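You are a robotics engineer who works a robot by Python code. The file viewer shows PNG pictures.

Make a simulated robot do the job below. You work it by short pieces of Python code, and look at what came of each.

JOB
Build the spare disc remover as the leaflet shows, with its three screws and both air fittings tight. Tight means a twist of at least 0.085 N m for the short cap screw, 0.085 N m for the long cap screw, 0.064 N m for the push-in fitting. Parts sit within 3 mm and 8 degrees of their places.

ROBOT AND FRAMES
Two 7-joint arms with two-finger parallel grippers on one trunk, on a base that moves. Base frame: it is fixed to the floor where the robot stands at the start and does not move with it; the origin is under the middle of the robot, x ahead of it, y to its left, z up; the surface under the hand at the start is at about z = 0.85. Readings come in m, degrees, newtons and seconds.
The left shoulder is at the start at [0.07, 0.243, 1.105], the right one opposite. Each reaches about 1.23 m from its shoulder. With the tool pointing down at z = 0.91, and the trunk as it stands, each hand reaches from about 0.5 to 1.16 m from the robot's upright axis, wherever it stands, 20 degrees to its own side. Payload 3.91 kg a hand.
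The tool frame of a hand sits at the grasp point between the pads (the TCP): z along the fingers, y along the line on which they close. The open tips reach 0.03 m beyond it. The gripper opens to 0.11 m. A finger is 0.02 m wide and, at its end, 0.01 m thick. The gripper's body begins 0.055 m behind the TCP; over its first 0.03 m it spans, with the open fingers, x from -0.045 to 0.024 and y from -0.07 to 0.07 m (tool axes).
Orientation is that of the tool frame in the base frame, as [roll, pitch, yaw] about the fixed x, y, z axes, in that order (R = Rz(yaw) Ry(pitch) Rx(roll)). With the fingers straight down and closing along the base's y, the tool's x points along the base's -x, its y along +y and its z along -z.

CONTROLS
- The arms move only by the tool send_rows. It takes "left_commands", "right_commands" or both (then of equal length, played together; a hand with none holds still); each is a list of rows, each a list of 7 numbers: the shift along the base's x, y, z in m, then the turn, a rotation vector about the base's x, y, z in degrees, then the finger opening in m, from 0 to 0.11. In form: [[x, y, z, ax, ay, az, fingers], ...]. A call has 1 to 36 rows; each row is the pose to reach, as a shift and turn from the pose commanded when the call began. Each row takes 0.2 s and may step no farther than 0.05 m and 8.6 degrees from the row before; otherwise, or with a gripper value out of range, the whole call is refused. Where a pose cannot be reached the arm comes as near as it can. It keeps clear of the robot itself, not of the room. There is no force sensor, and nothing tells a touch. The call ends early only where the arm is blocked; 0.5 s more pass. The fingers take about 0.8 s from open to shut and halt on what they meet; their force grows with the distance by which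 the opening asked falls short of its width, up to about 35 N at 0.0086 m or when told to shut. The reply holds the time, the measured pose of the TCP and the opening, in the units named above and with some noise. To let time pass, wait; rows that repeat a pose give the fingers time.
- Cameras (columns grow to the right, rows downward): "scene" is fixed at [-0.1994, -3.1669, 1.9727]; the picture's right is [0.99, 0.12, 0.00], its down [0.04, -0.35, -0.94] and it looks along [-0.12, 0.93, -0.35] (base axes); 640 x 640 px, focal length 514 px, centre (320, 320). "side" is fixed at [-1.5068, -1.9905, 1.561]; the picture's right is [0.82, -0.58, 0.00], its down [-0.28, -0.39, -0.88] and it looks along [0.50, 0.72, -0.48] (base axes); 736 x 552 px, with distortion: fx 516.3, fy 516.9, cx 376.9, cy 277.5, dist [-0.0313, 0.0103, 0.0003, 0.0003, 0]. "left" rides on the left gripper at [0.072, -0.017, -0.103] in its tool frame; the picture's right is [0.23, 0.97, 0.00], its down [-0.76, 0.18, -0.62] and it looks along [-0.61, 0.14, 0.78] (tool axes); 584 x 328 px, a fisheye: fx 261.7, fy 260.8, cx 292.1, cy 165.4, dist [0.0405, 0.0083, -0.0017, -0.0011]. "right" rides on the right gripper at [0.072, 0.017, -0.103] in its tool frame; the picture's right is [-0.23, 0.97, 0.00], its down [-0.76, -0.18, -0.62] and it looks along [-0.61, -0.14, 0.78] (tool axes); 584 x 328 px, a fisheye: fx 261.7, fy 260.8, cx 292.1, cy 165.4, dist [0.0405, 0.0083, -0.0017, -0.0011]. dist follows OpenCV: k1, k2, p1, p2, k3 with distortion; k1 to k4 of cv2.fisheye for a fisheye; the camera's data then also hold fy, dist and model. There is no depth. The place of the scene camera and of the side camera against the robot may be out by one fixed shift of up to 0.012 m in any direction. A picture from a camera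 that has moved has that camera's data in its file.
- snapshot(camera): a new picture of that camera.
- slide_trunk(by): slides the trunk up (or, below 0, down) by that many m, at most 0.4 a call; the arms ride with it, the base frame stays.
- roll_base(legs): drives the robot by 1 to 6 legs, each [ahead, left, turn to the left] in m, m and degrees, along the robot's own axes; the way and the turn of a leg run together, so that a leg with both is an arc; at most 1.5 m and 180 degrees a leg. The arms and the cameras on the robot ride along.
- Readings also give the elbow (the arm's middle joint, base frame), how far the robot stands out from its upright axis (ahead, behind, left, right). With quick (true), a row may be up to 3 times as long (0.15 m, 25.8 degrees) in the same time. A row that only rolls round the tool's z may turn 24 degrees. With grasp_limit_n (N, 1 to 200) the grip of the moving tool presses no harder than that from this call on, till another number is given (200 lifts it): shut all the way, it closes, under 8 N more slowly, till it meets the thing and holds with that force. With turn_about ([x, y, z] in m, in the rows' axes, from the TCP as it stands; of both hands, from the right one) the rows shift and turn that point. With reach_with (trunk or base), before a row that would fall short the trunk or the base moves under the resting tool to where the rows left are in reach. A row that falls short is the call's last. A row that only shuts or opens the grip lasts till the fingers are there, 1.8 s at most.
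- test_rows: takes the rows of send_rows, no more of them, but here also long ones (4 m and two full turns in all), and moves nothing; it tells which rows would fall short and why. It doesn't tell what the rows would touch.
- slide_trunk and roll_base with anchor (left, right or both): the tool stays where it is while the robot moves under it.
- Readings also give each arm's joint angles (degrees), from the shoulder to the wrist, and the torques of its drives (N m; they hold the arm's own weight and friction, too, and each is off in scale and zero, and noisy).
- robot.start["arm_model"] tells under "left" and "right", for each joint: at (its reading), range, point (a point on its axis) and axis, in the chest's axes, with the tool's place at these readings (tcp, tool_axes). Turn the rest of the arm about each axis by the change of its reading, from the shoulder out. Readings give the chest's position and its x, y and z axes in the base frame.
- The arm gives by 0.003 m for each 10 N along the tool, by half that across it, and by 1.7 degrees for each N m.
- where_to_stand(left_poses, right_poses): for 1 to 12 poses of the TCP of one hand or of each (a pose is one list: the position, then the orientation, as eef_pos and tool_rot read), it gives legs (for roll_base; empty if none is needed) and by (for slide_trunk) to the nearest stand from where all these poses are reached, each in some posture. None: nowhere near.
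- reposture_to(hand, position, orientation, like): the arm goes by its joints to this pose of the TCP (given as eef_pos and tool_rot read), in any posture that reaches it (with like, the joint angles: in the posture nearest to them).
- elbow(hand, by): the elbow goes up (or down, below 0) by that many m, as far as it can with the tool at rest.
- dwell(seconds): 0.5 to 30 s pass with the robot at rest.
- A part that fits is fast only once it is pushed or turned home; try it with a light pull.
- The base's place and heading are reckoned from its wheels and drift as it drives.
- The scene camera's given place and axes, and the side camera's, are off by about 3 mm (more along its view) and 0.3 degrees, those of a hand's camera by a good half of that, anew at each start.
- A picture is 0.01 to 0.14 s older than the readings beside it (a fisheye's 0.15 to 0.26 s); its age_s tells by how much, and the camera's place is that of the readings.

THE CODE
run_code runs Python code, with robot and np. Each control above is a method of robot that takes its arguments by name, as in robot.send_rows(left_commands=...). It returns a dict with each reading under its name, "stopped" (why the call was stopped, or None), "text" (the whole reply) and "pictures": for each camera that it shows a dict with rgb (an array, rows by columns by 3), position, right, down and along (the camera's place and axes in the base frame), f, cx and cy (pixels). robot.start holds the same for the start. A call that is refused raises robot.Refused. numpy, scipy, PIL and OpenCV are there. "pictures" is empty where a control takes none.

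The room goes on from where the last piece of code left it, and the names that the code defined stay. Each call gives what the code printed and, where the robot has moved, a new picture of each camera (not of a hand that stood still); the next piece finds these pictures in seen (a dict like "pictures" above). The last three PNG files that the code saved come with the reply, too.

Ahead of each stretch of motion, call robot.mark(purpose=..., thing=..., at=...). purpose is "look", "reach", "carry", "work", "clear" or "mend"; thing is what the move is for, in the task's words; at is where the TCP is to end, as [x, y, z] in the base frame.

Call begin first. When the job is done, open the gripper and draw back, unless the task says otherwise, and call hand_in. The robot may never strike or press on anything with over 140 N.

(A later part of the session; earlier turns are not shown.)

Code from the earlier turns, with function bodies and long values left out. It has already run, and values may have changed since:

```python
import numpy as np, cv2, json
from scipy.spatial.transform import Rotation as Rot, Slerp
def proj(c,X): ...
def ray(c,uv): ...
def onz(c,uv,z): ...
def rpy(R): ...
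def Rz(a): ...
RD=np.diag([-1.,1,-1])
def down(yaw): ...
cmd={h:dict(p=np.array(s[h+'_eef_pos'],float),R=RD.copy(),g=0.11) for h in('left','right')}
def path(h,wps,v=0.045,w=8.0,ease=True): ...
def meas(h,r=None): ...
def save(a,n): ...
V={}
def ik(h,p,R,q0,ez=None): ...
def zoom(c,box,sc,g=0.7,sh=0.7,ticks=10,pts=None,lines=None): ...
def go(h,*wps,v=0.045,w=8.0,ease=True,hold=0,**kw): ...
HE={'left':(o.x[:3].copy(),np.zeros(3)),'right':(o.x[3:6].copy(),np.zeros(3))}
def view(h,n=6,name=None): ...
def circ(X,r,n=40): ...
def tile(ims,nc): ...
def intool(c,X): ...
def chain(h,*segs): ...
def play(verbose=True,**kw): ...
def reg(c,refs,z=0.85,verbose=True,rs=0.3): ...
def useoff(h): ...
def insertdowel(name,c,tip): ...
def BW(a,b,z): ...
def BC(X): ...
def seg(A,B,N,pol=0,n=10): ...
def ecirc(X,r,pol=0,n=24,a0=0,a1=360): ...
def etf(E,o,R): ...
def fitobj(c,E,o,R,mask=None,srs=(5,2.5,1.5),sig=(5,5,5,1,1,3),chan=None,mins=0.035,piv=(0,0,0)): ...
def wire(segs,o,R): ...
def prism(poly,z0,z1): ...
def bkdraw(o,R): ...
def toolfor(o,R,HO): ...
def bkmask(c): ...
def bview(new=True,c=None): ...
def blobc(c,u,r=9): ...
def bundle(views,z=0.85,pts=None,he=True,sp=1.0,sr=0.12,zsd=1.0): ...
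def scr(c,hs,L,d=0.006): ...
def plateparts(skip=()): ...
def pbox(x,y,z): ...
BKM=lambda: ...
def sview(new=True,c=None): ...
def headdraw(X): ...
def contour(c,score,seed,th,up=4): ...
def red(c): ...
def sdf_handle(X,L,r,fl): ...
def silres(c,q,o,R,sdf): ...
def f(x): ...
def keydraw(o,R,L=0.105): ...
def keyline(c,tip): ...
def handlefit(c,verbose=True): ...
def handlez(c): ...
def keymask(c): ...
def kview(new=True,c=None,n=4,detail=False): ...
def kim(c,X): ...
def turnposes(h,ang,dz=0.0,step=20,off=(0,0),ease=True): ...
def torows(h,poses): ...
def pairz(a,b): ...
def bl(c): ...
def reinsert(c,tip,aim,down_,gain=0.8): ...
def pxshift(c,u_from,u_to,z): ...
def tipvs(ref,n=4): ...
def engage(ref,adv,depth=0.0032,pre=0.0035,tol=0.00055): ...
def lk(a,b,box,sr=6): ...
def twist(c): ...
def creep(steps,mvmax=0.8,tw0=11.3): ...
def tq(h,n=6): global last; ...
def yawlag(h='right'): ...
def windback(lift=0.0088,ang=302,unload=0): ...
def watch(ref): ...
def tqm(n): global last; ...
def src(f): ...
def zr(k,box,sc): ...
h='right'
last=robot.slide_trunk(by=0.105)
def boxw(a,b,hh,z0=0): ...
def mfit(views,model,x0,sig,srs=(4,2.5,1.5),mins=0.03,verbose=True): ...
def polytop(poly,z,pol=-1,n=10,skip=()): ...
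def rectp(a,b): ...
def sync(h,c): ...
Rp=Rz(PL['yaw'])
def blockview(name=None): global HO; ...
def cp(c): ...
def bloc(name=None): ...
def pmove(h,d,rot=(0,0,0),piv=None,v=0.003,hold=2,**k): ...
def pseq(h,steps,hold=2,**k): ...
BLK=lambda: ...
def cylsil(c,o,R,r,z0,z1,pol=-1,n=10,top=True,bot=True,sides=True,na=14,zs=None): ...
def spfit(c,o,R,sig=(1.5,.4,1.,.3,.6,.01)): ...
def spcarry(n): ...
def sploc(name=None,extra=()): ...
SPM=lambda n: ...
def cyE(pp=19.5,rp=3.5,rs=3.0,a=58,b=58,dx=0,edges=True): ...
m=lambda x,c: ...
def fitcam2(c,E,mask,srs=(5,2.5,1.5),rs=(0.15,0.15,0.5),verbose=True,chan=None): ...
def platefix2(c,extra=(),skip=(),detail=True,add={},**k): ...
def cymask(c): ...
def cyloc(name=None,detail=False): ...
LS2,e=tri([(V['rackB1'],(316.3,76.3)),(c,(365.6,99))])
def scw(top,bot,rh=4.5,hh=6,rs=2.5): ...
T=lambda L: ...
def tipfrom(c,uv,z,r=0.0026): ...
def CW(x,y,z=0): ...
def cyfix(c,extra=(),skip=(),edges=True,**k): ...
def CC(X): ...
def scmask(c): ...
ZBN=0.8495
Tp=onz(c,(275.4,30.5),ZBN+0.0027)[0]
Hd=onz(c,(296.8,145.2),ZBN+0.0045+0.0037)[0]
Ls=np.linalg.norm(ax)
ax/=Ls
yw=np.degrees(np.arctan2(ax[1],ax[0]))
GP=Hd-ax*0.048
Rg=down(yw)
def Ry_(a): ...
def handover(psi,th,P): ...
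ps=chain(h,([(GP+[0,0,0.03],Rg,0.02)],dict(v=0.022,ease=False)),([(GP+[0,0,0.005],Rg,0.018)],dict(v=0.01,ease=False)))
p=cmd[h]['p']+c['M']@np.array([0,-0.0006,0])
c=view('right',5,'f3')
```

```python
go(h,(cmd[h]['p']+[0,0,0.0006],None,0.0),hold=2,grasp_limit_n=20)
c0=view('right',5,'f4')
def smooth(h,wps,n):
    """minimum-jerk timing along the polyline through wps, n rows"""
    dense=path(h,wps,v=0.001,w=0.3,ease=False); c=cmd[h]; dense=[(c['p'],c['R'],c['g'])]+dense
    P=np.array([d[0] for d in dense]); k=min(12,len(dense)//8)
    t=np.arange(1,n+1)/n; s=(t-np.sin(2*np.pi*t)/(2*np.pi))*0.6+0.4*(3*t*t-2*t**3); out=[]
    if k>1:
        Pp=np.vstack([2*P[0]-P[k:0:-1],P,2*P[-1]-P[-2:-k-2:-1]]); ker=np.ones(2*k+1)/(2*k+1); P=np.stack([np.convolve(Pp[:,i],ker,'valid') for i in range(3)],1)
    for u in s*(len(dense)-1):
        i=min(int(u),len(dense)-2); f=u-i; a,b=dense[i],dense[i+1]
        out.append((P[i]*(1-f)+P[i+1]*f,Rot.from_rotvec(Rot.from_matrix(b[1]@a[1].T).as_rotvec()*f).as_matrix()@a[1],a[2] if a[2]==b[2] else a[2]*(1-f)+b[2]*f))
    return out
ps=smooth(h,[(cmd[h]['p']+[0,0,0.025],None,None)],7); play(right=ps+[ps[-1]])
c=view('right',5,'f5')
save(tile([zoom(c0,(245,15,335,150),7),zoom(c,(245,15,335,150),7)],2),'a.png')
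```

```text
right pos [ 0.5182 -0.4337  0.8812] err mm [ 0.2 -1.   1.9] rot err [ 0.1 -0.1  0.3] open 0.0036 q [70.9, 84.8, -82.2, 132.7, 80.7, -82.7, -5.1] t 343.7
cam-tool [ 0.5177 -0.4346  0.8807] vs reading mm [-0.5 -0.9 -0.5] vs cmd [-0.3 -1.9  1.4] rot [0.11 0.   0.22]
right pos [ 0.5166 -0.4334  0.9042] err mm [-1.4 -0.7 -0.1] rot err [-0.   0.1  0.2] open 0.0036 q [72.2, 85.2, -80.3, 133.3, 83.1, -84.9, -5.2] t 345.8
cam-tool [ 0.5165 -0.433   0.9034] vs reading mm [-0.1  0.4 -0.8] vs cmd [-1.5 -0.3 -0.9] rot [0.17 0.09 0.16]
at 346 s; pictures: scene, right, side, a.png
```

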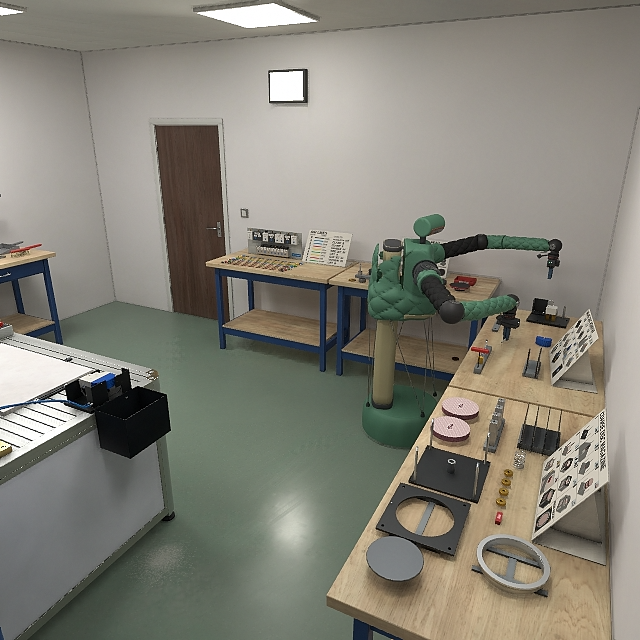

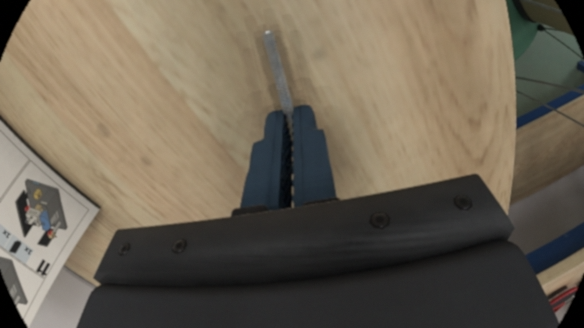

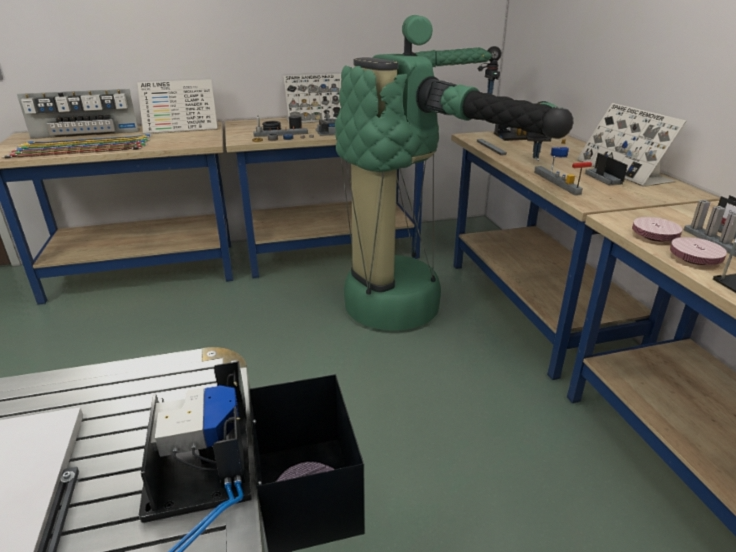

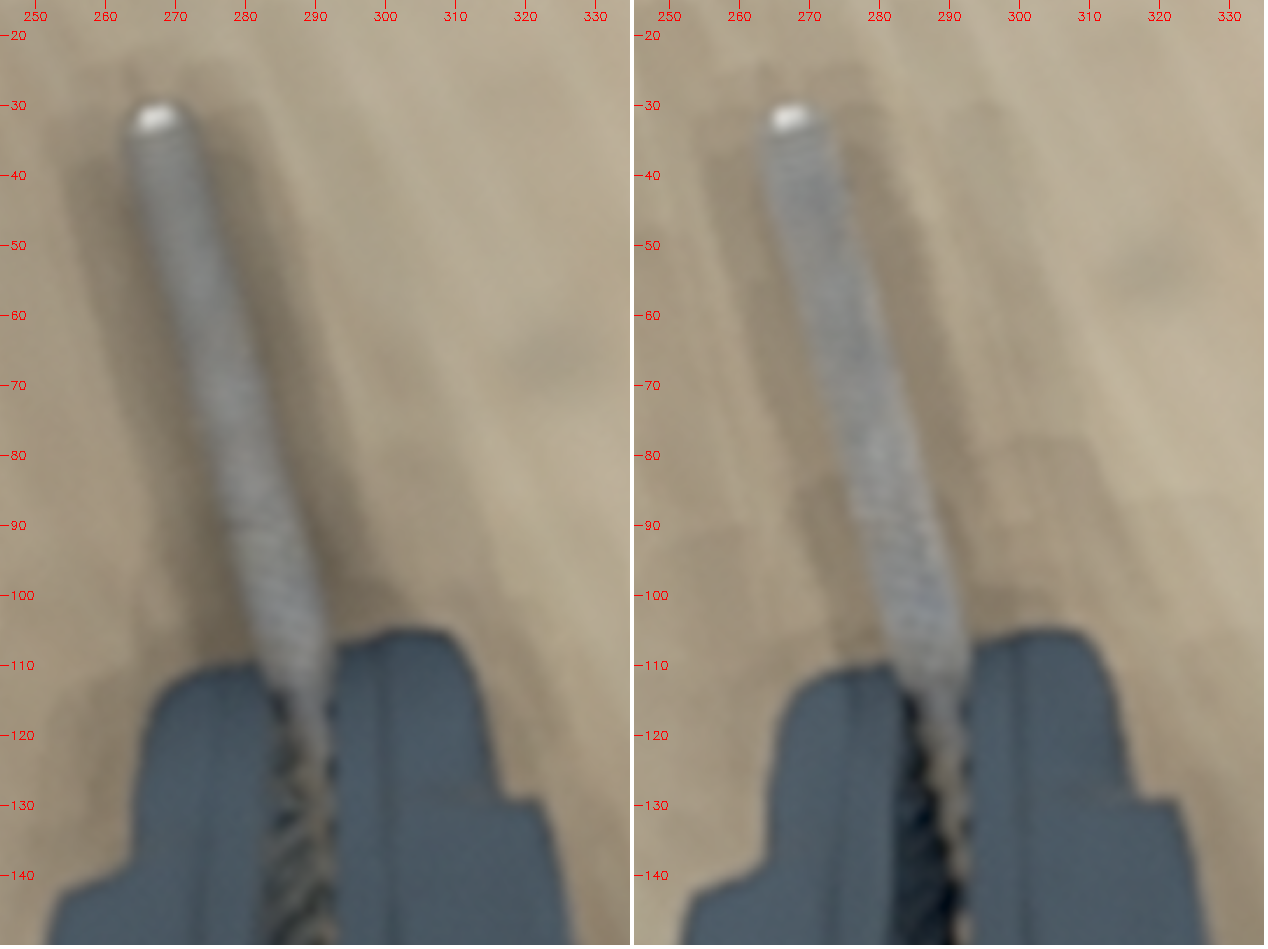

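```python
psi,th,PH=72,68,np.array([0.56,-0.29,0.98])
Rr,Rl,head=handover(psi,th,PH); print(ik('right',PH,Rr,np.array([77,87,-79,125,130,-50,-60.])))
robot.mark(purpose='mend',thing='long cap screw',at=list(map(float,PH)))
ps=smooth(h,[(PH,Rr,None)],28)
r=robot.test_rows(right_commands=torows(h,ps)); print(r['text'][:300])
if 'every row' in r['text']:
    play(right=ps+[ps[-1]])
    c=view('right',5,'f6')
    save(tile([zoom(V['f5'],(245,15,335,150),7),zoom(c,(245,15,335,150),7)],2),'a.png')
```

```text
(array([ 69.2,  87.1, -83.8, 131.1, 142.2, -28.4, -70.3]), np.float64(0.0), array([ 0.1327, -0.7772,  1.1479]))
every row is in reach
right pos [ 0.5594 -0.2913  0.9805] err mm [-0.6 -1.3  0.5] rot err [-0.1  0.1 -0. ] open 0.0036 q [63.4, 87.5, -77.3, 132.3, 140.1, -28.2, -68.2] t 352.0
cam-tool [ 0.5609 -0.2915  0.9787] vs reading mm [ 1.5 -0.2 -1.8] vs cmd [ 0.9 -1.5 -1.3] rot [-0.08  0.13 -0.03]
at 352 s; pictures: scene, right, side, a.png
```

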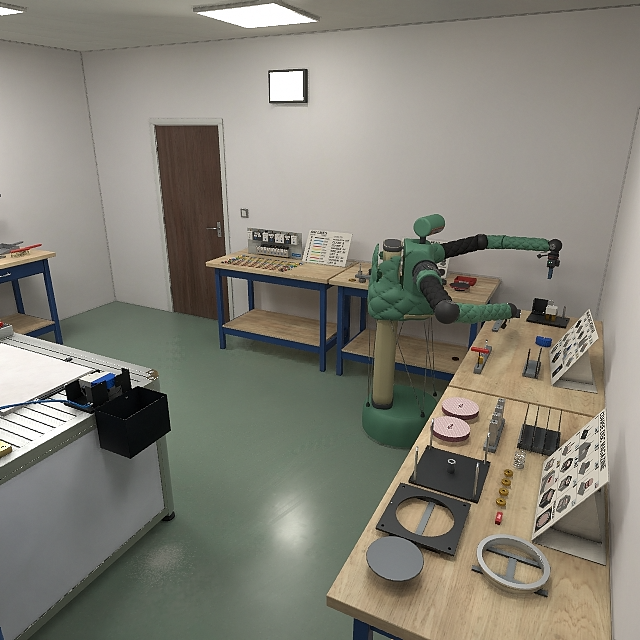

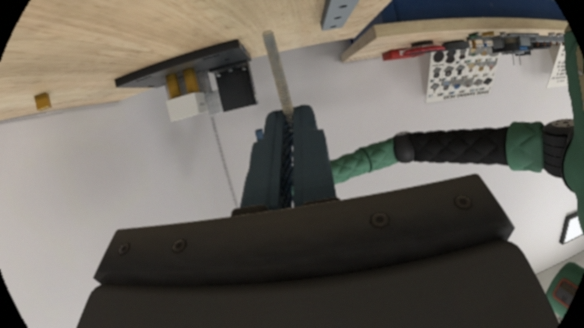

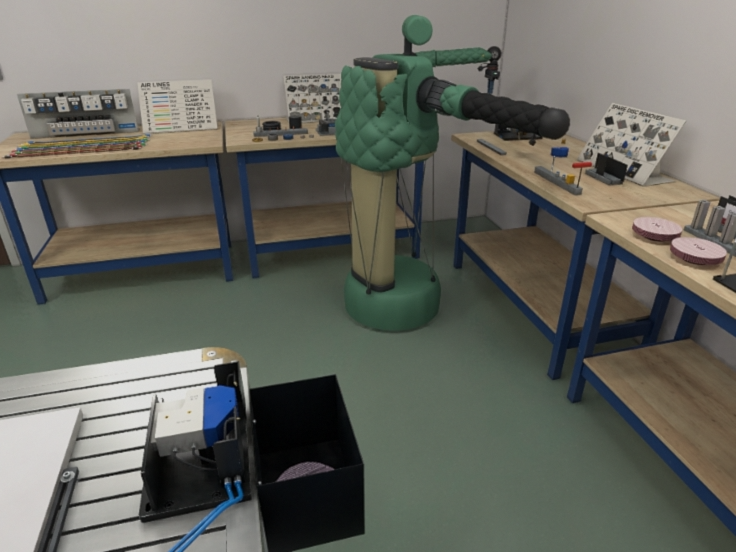

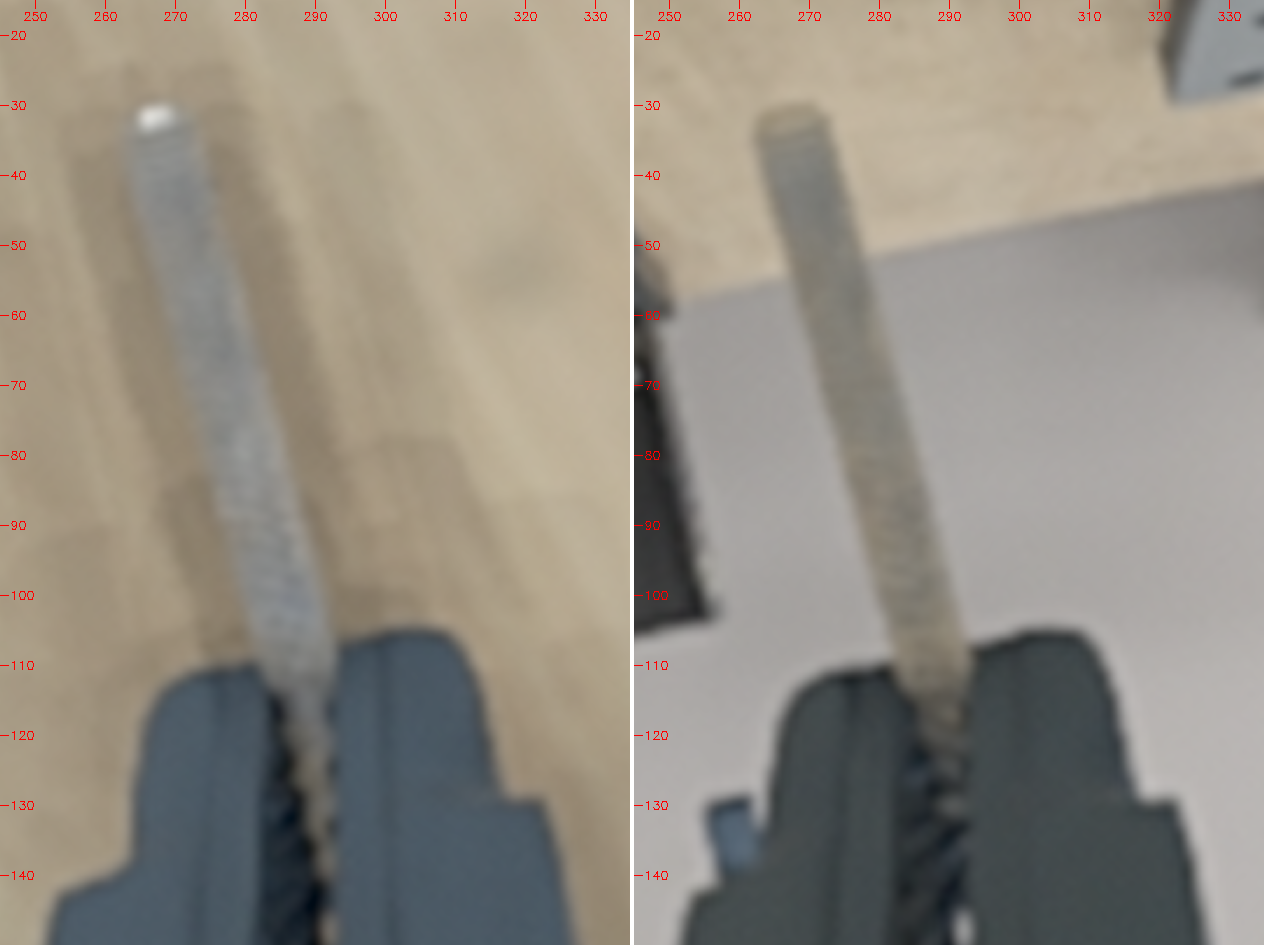

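```python
pr,Mr=(c['p']+c['tp'])/2,c['M']
head=pr+Mr@np.array([-0.0484,0,0.0255]); tipw=pr+Mr@np.array([0.0544,0,0.0273]); zl=(tipw-head)/np.linalg.norm(tipw-head)
yl=Mr[:,1]-zl*(Mr[:,1]@zl); yl/=np.linalg.norm(yl); Rl=np.stack([np.cross(yl,zl),yl,zl],1); print(rpy(Rl),rpy(handover(psi,th,PH)[1]),head)
useoff('left'); print(cmd['left']['p'],meas('left')[0])
pl=head-zl*0.046
robot.mark(purpose='mend',thing='long cap screw',at=list(map(float,head-zl*0.006)))
ps=chain('left',([((0.74,-0.0,1.11),down(25),0.022),(pl-zl*0.04,Rl,None)],dict(v=0.044)),([(pl,None,None)],dict(v=0.014,ease=False)))
r=robot.test_rows(left_commands=torows('left',ps)); print(r['text'][:300],len(ps))
if 'every row' in r['text']:
    play(left=ps+[ps[-1]]*2)
    cl=view('left',6,'f7'); cr=view('right',4,'f7r')
    save(zoom(cl,(235,50,345,170),8,lines=[np.linspace(head,tipw,10)]),'a.png')
save(zoom(V['f6'],(150,40,270,130),8),'b.png')
```

```text
[ 179.8897  -21.1096 -107.9876] [-180.  -22. -108.] [ 0.5732 -0.2516  1.0148]
[0.9314 0.2865 1.068 ] [0.9326 0.2866 1.0692]
every row is in reach 19
left pos [ 0.5787 -0.2357  1.0581] err mm [0.3 0.2 0.3] rot err [ 0.1 -0.1 -0.1] open 0.0215 q [96.9, 13.8, -88.7, 109.0, -78.2, 69.9, -13.7] t 356.3
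cam-tool [ 0.5786 -0.2343  1.0589] vs reading mm [-0.1  1.4  0.8] vs cmd [0.2 1.6 1.1] rot [ 0.08 -0.05 -0.12]
cam-tool [ 0.5616 -0.2909  0.978 ] vs reading mm [ 2.5  0.3 -2. ] vs cmd [ 1.6 -0.9 -2. ] rot [-0.11 -0.04  0.04]
at 356 s; pictures: scene, left, side, a.png, b.png
```

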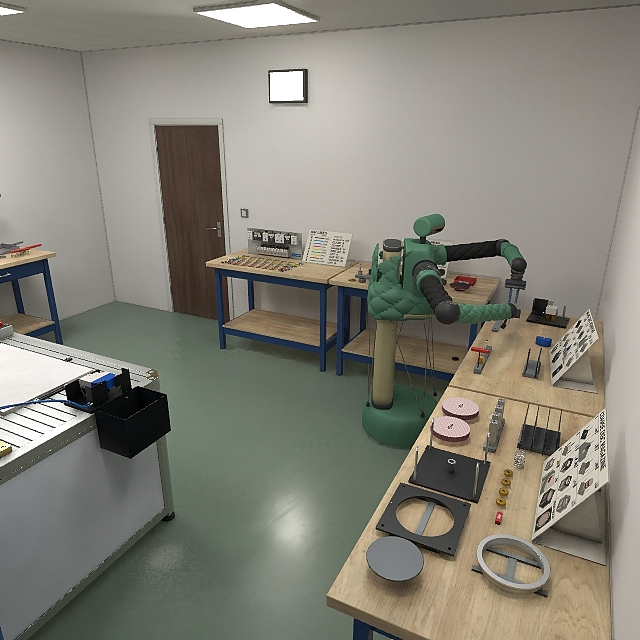

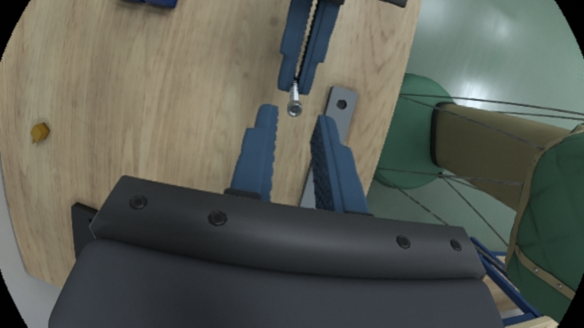

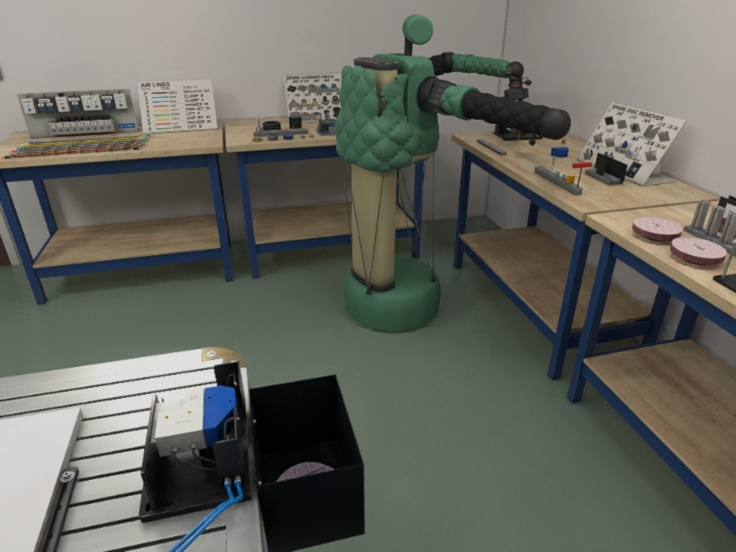

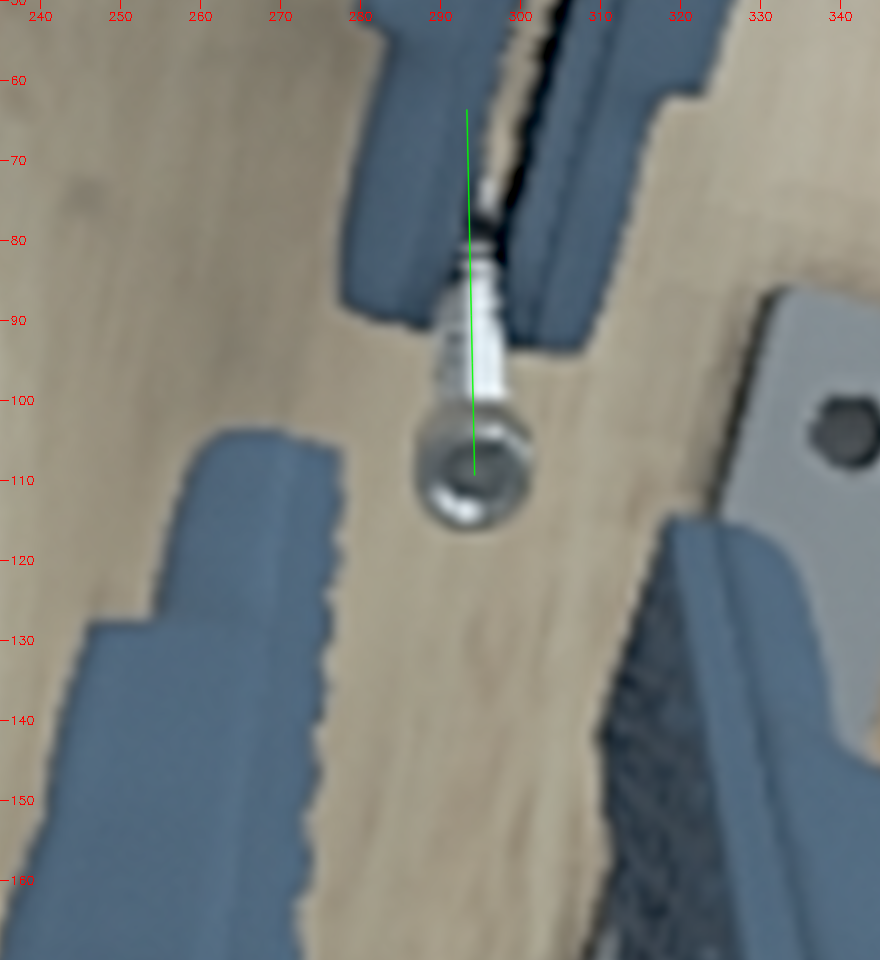

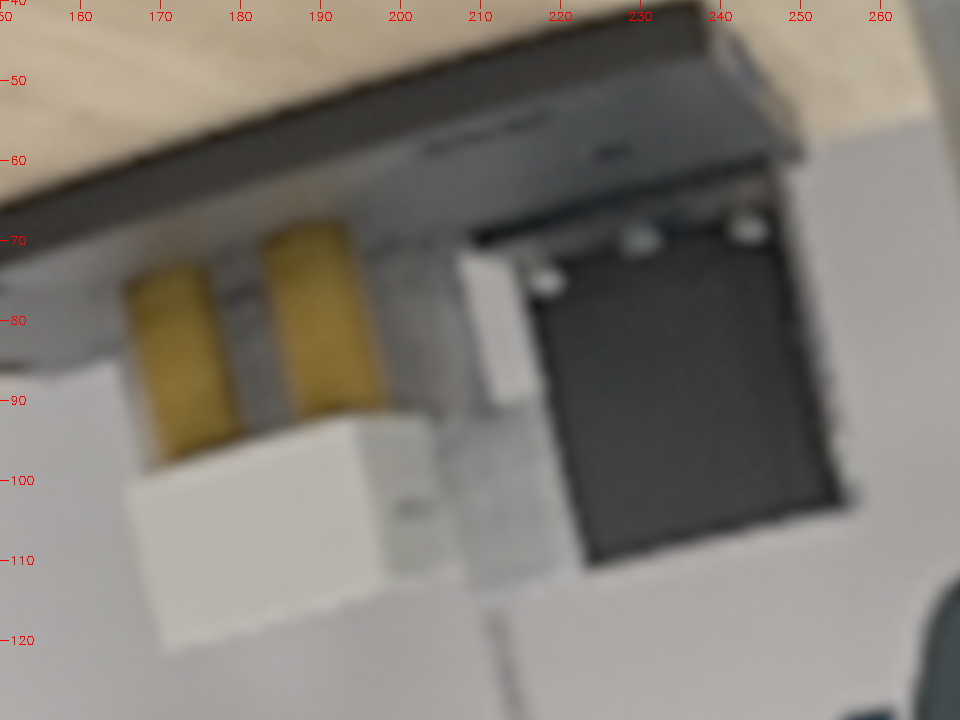

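```python
def headat(c,uv,z):
    d=ray(c,uv)[0]@c['M']; o=HE[c['h']][0]; return o+d*(z-o[2])/d[2]
e=intool(cl,head); print(e*1e3); e=headat(cl,(294.1,109.0),e[2]); print(e*1e3)
d=cl['M']@(e-np.array([0,0,0.005]))
p=cmd['left']['p'].copy()
ps=smooth('left',[(p+d-zl*0.028,None,0.021),(p+d,None,0.02)],8); play(left=ps+[ps[-1]]*2)
cl=view('left',6,'f8'); cr=view('right',4,'f8r'); head2=V['f7']['p']+V['f7']['M']@e
reg(cl,[V['f7']],ZBN); print(intool(cl,head2)*1e3, proj(cl,head2))
save(zoom(cl,(250,80,335,175),10,lines=[np.linspace(head2,head2+zl*0.1,10),circ(head2,.0045)]),'a.png')
```

```text
[ 1.1528 -0.2821 47.5893]
[ 1.3797 -0.4453 47.5893]
left pos [ 0.5725 -0.2513  1.0211] err mm [-1.1  0.4  2.6] rot err [-0.2  0.1 -0.3] open 0.0204 q [95.5, 12.1, -91.4, 108.5, -80.6, 67.1, -13.0] t 358.3
cam-tool [ 0.5733 -0.2514  1.0203] vs reading mm [ 0.8 -0.1 -0.8] vs cmd [-0.3  0.3  1.8] rot [-0.09  0.17 -0.26]
cam-tool [ 0.5617 -0.291   0.978 ] vs reading mm [ 2.5  0.3 -2. ] vs cmd [ 1.7 -1.  -2. ] rot [-0.1  -0.05  0.04]
reg [ 0.33  2.09  1.26 -0.07 -0.15  0.1 ] sd [0.03 0.04 0.02] n 279 rms 0.71 tool [ 0.5739 -0.2495  1.0215] true-raw [876.3  25.7 897.5]
[-0.1169 -0.1208  6.9812] [[294.7096 146.5404]]
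at 358 s; pictures: scene, left, side, a.png
```

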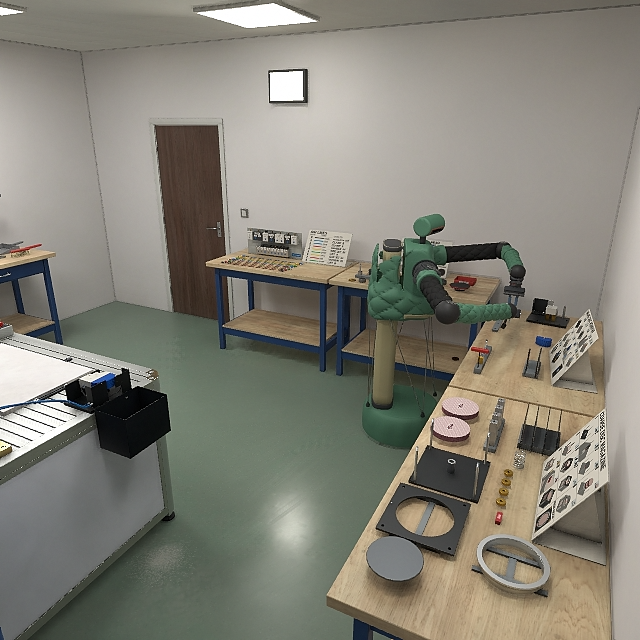

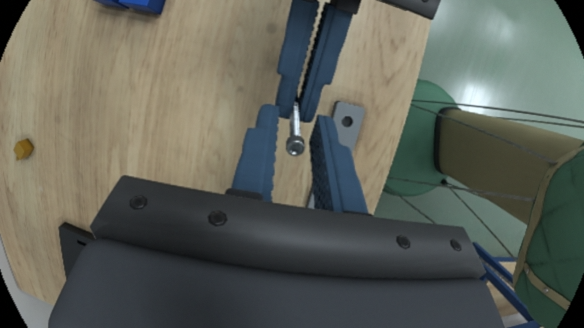

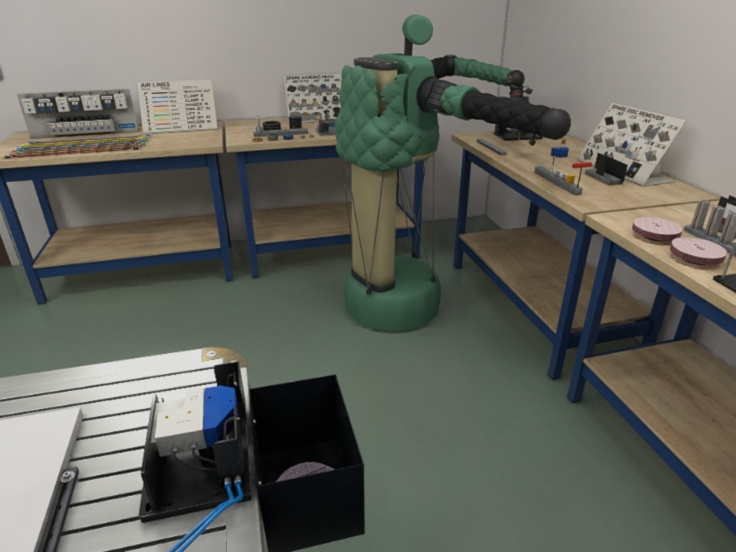

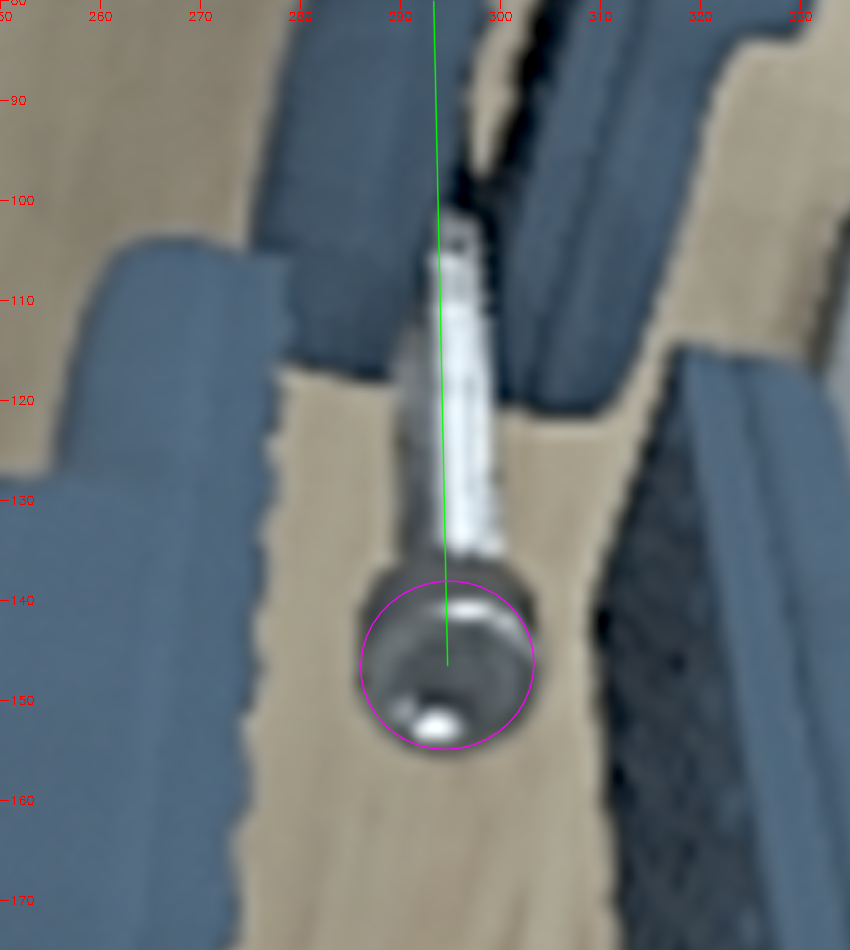

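```python
go('left',(None,None,0.0),hold=1,grasp_limit_n=20)
cl0=view('left',5,'f9')
print(last['left_opening'])
if 0.006<last['left_opening']<0.0095:
    go('right',(None,None,0.022),hold=1)
    cl=view('left',6,'f10'); cr=view('right',4,'f10r')
    save(tile([zoom(cl0,(265,60,325,170),8),zoom(cl,(265,60,325,170),8),zoom(cr,(250,10,330,150),6)],3),'a.png')
```

```text
left pos [ 0.572  -0.2511  1.0212] err mm [-1.6  0.6  2.7] rot err [ 0.2 -0.1  0.3] open 0.0092 q [95.7, 12.0, -91.6, 108.6, -80.9, 67.2, -12.3] t 359.7
cam-tool [ 0.5728 -0.2523  1.0221] vs reading mm [ 0.8 -1.2  0.9] vs cmd [-0.8 -0.6  3.6] rot [ 0.22 -0.07  0.24]
0.0092
right pos [ 0.5602 -0.2926  0.979 ] err mm [ 0.2 -2.6 -1. ] rot err [ 0.   0.1 -0. ] open 0.0225 q [65.4, 87.2, -79.6, 132.3, 139.8, -27.8, -68.0] t 360.7
cam-tool [ 0.573  -0.2524  1.0223] vs reading mm [ 0.8 -1.2  0.9] vs cmd [-0.6 -0.7  3.8] rot [ 0.24 -0.12  0.25]
cam-tool [ 0.5607 -0.2912  0.9788] vs reading mm [ 0.5  1.4 -0.2] vs cmd [ 0.7 -1.2 -1.2] rot [ 0.04  0.12 -0.04]
at 361 s; pictures: scene, right, left, side, a.png
```

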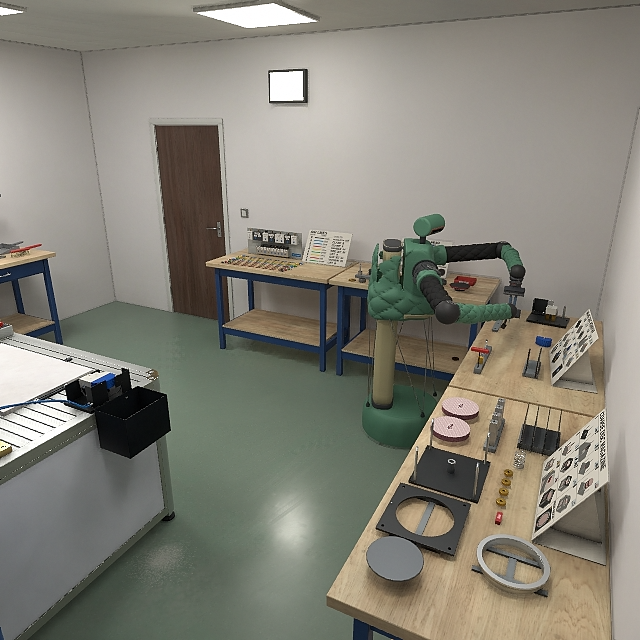

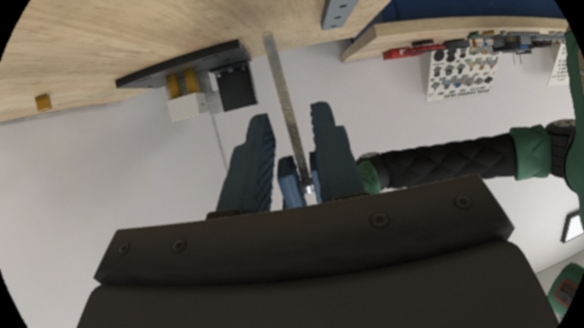

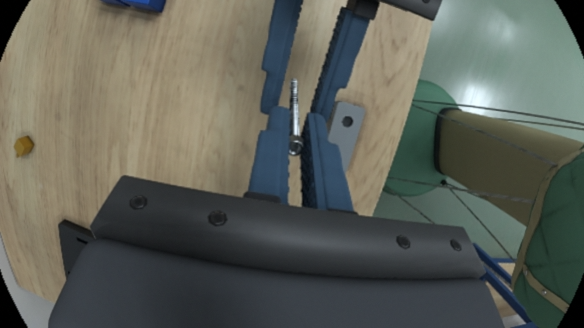

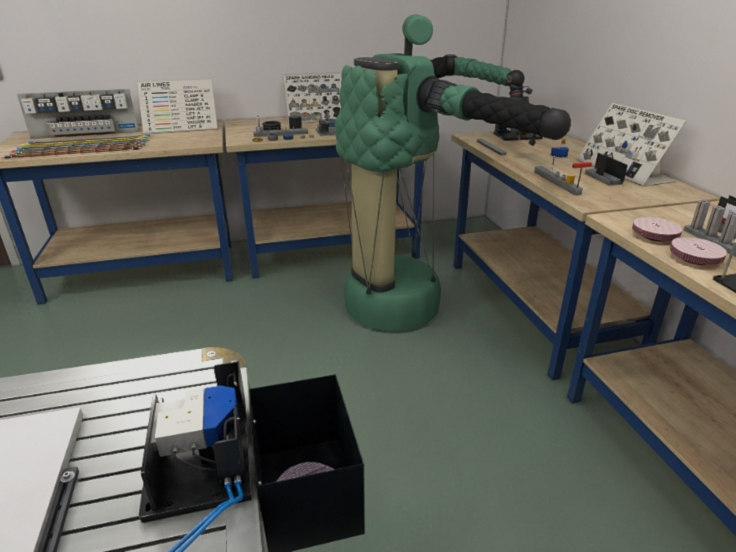

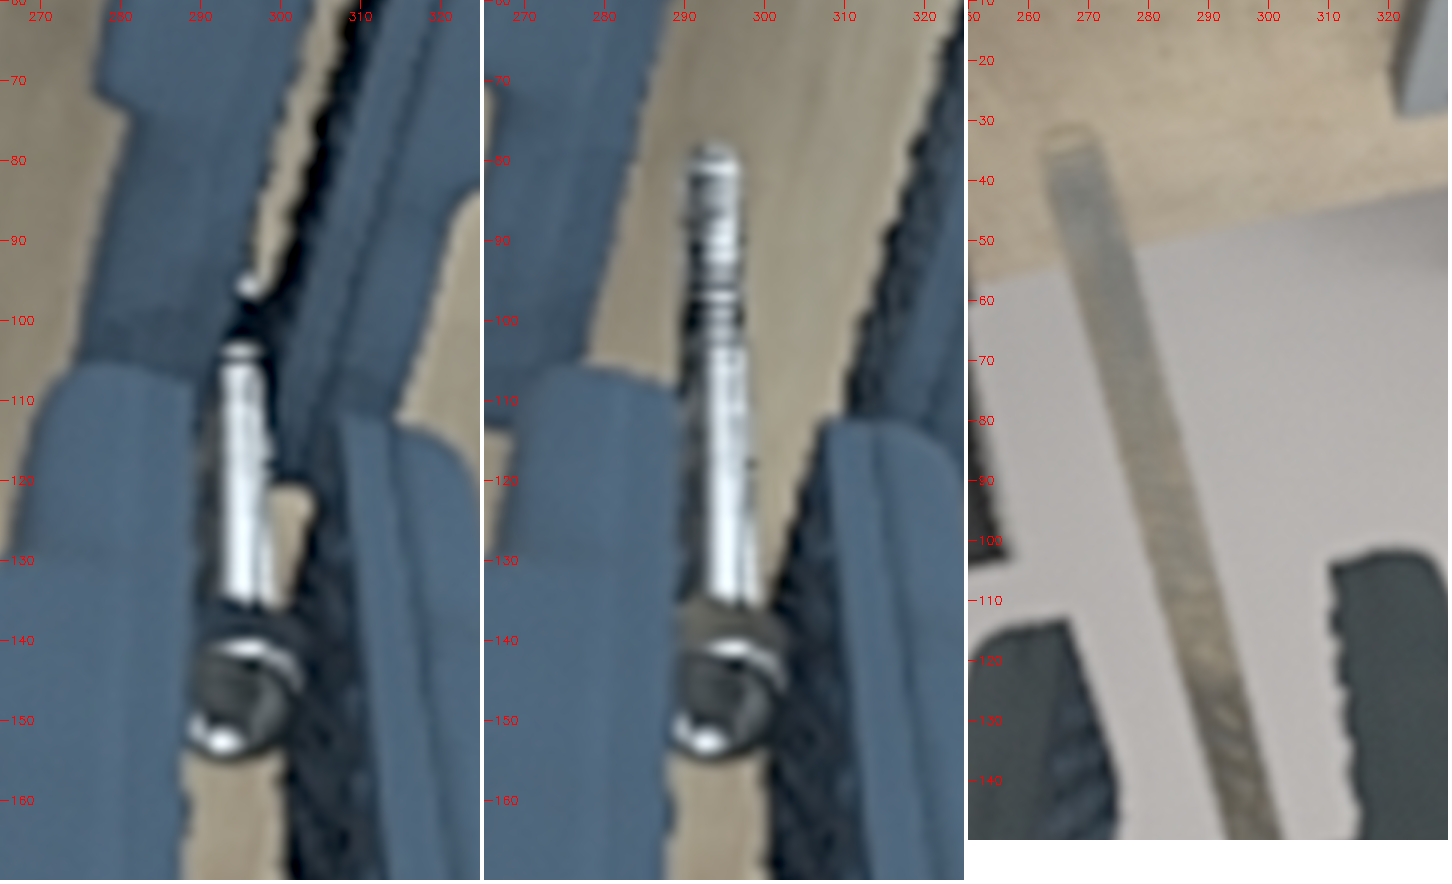

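```python
h='right'; useoff(h); p=cmd[h]['p'].copy(); R0=cmd[h]['R']
hov=LS2+[0,0,0.044]; Rl2=down(160)
robot.mark(purpose='reach',thing='long cap screw',at=list(map(float,LS2+[0,0,0.006])))
ps=chain(h,([(p-R0[:,2]*0.035,None,None)],dict(v=0.018,ease=False)),([(p-R0[:,2]*0.07+[0,0,0.01],None,None),((0.45,-0.50,1.04),down(95),None),(hov+[0.01,0.015,0.035],Rl2,None),(hov,None,None)],dict(v=0.04)))
r=robot.test_rows(right_commands=torows(h,ps)); print(r['text'][:300],len(ps))
if 'every row' in r['text']:
    play(right=ps+[ps[-1]]*2)
    c=view('right',6,'lt1'); reg(c,[V['ls1'],V['ls4']],0.85); print(intool(c,LS2)*1e3)
    cl=view('left',6,'f11')
    save(tile([zoom(V['f10'],(265,60,325,170),8),zoom(cl,(265,60,325,170),8),zoom(c,(265,55,325,135),8,lines=[scw(LS2,LS2*[1,1,0]+[0,0,0.8768])])],3),'a.png')
```

```text
every row is in reach 23
right pos [ 0.369  -0.6421  0.998 ] err mm [-0.3 -0.5  0.2] rot err [0.2 0.  0.1] open 0.0225 q [73.1, 116.3, -75.6, 132.1, 94.8, -84.1, -143.5] t 365.8
cam-tool [ 0.3697 -0.642   0.9974] vs reading mm [ 0.7  0.1 -0.6] vs cmd [ 0.4 -0.4 -0.4] rot [0.35 0.04 0.16]
reg [-1.86  0.49  0.17  0.16 -0.14  0.04] sd [0.06 0.04 0.03] n 274 rms 0.7 tool [ 0.368  -0.6413  0.9975] true-raw [ 359.2 -658.  1059.5]
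[ 1.3654  0.2313 43.7091]
cam-tool [ 0.5734 -0.2518  1.0215] vs reading mm [ 0.7 -0.5  0.3] vs cmd [-0.2 -0.   3. ] rot [ 0.2  -0.07  0.32]
at 366 s; pictures: scene, right, side, a.png
```

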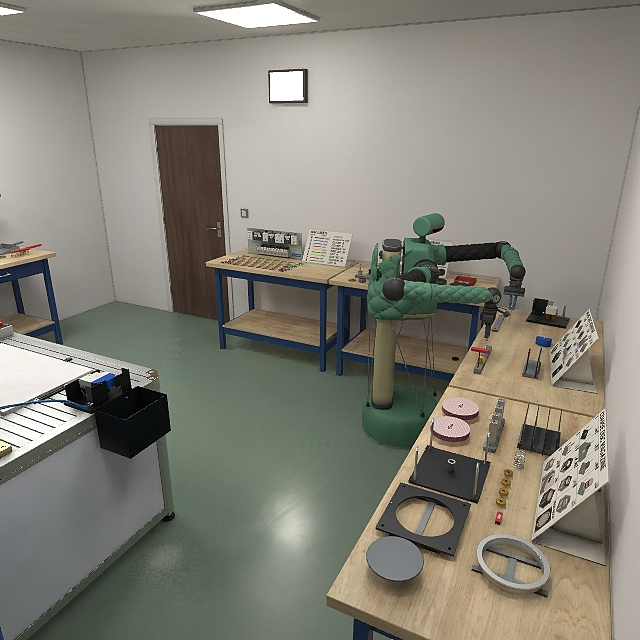

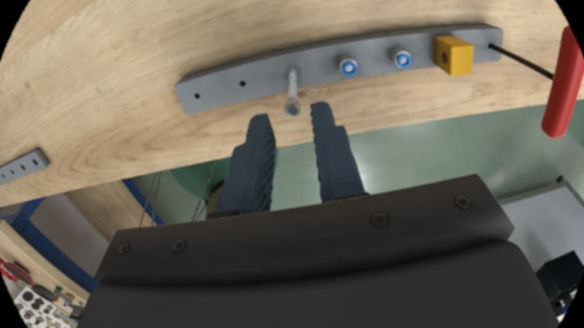

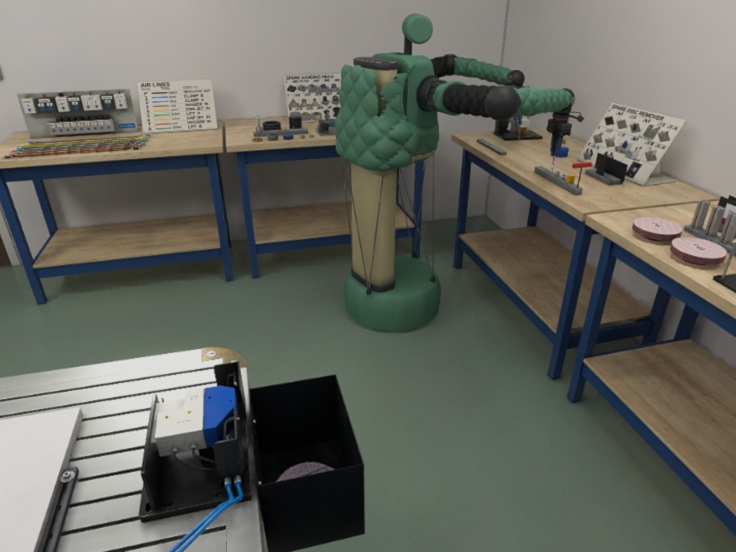

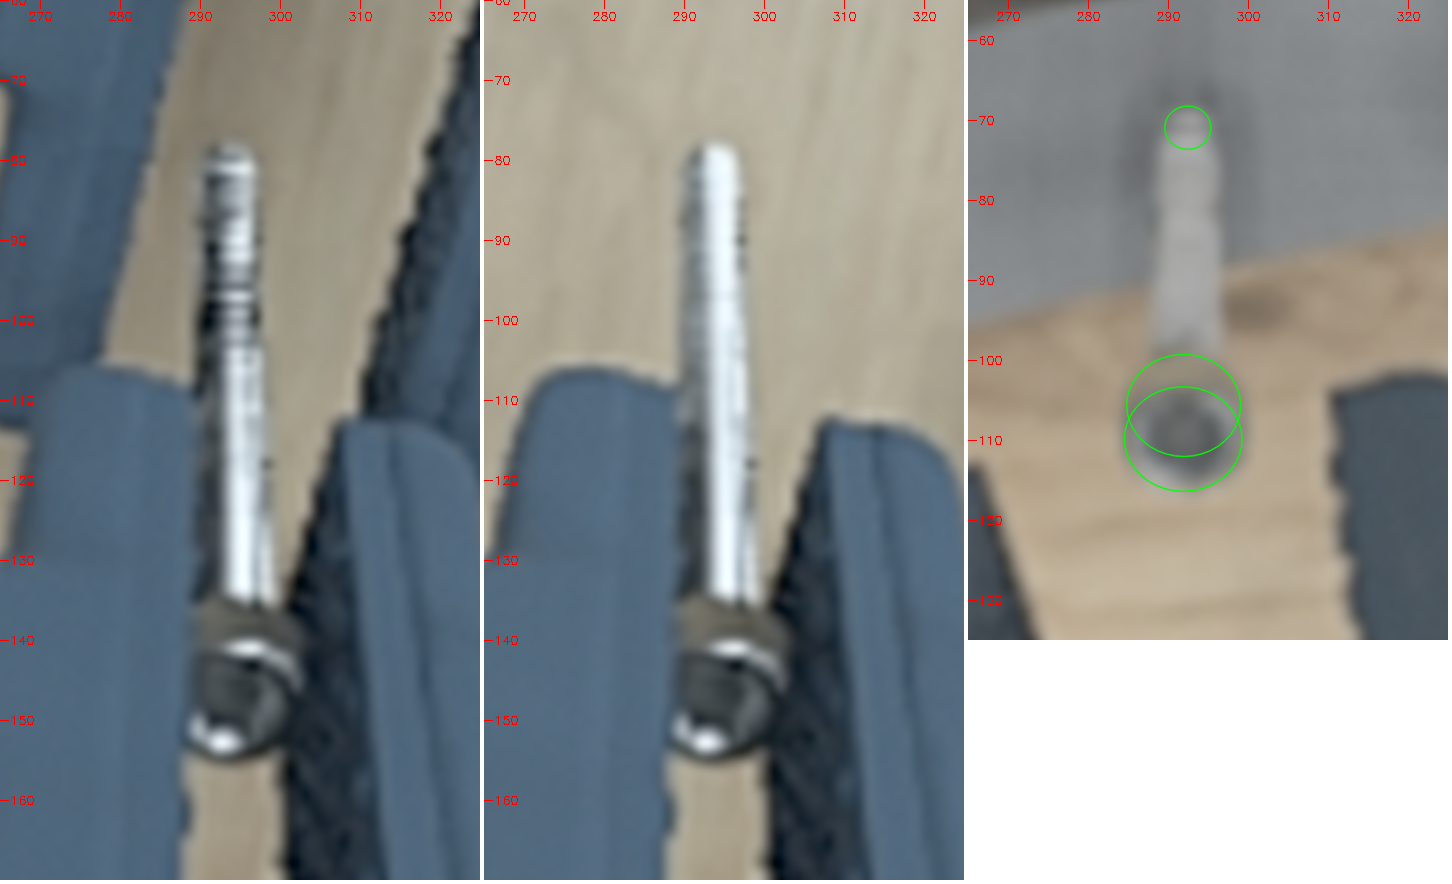

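```python
h='left'; HEAD=headat(cl,(294.4,146.5),0.0066); LT=tipfrom(cl,(293.5,78.0),HEAD[2]+0.102); print(HEAD*1e3,LT*1e3)
axl=(LT-HEAD)/np.linalg.norm(LT-HEAD); Rv=down(66)@Rot.from_rotvec(np.cross(axl,[0,0,1.])).as_matrix()
useoff(h); tp=CW(-18,0,9)-Rv@LT
robot.mark(purpose='carry',thing='long cap screw',at=list(map(float,tp-[0,0,0.085])))
ps=smooth(h,[((0.70,-0.17,1.075),Rv,None),(tp+Rp@[-0.012,-0.012,0.02],None,None),(tp,None,None)],34)
print(max(np.linalg.norm(a[0]-b[0]) for a,b in zip(ps,ps[1:])), [np.round(CC(q[0]+q[1]@LT)) for q in ps[20::2]])
r=robot.test_rows(left_commands=torows(h,ps)); print(r['text'][:300],len(ps))
if 'every row' in r['text']:
    play(left=ps+[ps[-1]]*1)
    c=view(h,8,'lu1'); cyfix(c,scmask(c))
    tip=c['p']+c['M']@LT; print('tip',CC(tip),'axis',(c['M']@axl)@Rp)
    save(zoom(c,(245,35,345,165),8,lines=[scw(c['p']+c['M']@HEAD,tip),[circ(CW(x_,y_),.003) for x_,y_ in((18,0),(-18,0),(0,19.1),(0,-19.9))]]),'a.png')
    save(zoom(c,(274,58,314,98),20),'b.png')
```

```text
[ 0.1266 -0.3465  6.6   ] [ -1.6512   0.3374 108.6   ]
0.01947597561638971 [array([-60., -89.,  23.]), array([-48., -59.,  26.]), array([-38., -33.,  27.]), array([-30., -15.,  27.]), array([-24.,  -6.,  19.]), array([-20.,  -2.,  12.]), array([-18.,  -0.,   9.])]
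every row is in reach 34
left pos [ 0.846  -0.0391  1.0704] err mm [-1.2  0.   3.1] rot err [0.  0.1 0. ] open 0.0091 q [101.4, 20.5, -96.3, 84.2, -78.7, 87.7, -50.9] t 372.9
cam-tool [ 0.8471 -0.0397  1.0691] vs reading mm [ 1.1 -0.6 -1.3] vs cmd [-0.1 -0.6  1.9] rot [0.09 0.12 0.13]
fit [-1.08  1.44 -0.94  0.01  0.01  0.  ] sd [0.72 0.68 1.21 0.15 0.15 0.34] n 80 med 0.11 out 0
  cs2 16 0.19 0.12;  cpf 16 -0.05 0.23;  cpr 16 0.0 0.14;  top 32 -0.04 0.18;
tip [-19.7934   0.3237   9.9411] axis [-0.0028  0.0006 -1.    ]
at 373 s; pictures: scene, left, side, a.png, b.png
```

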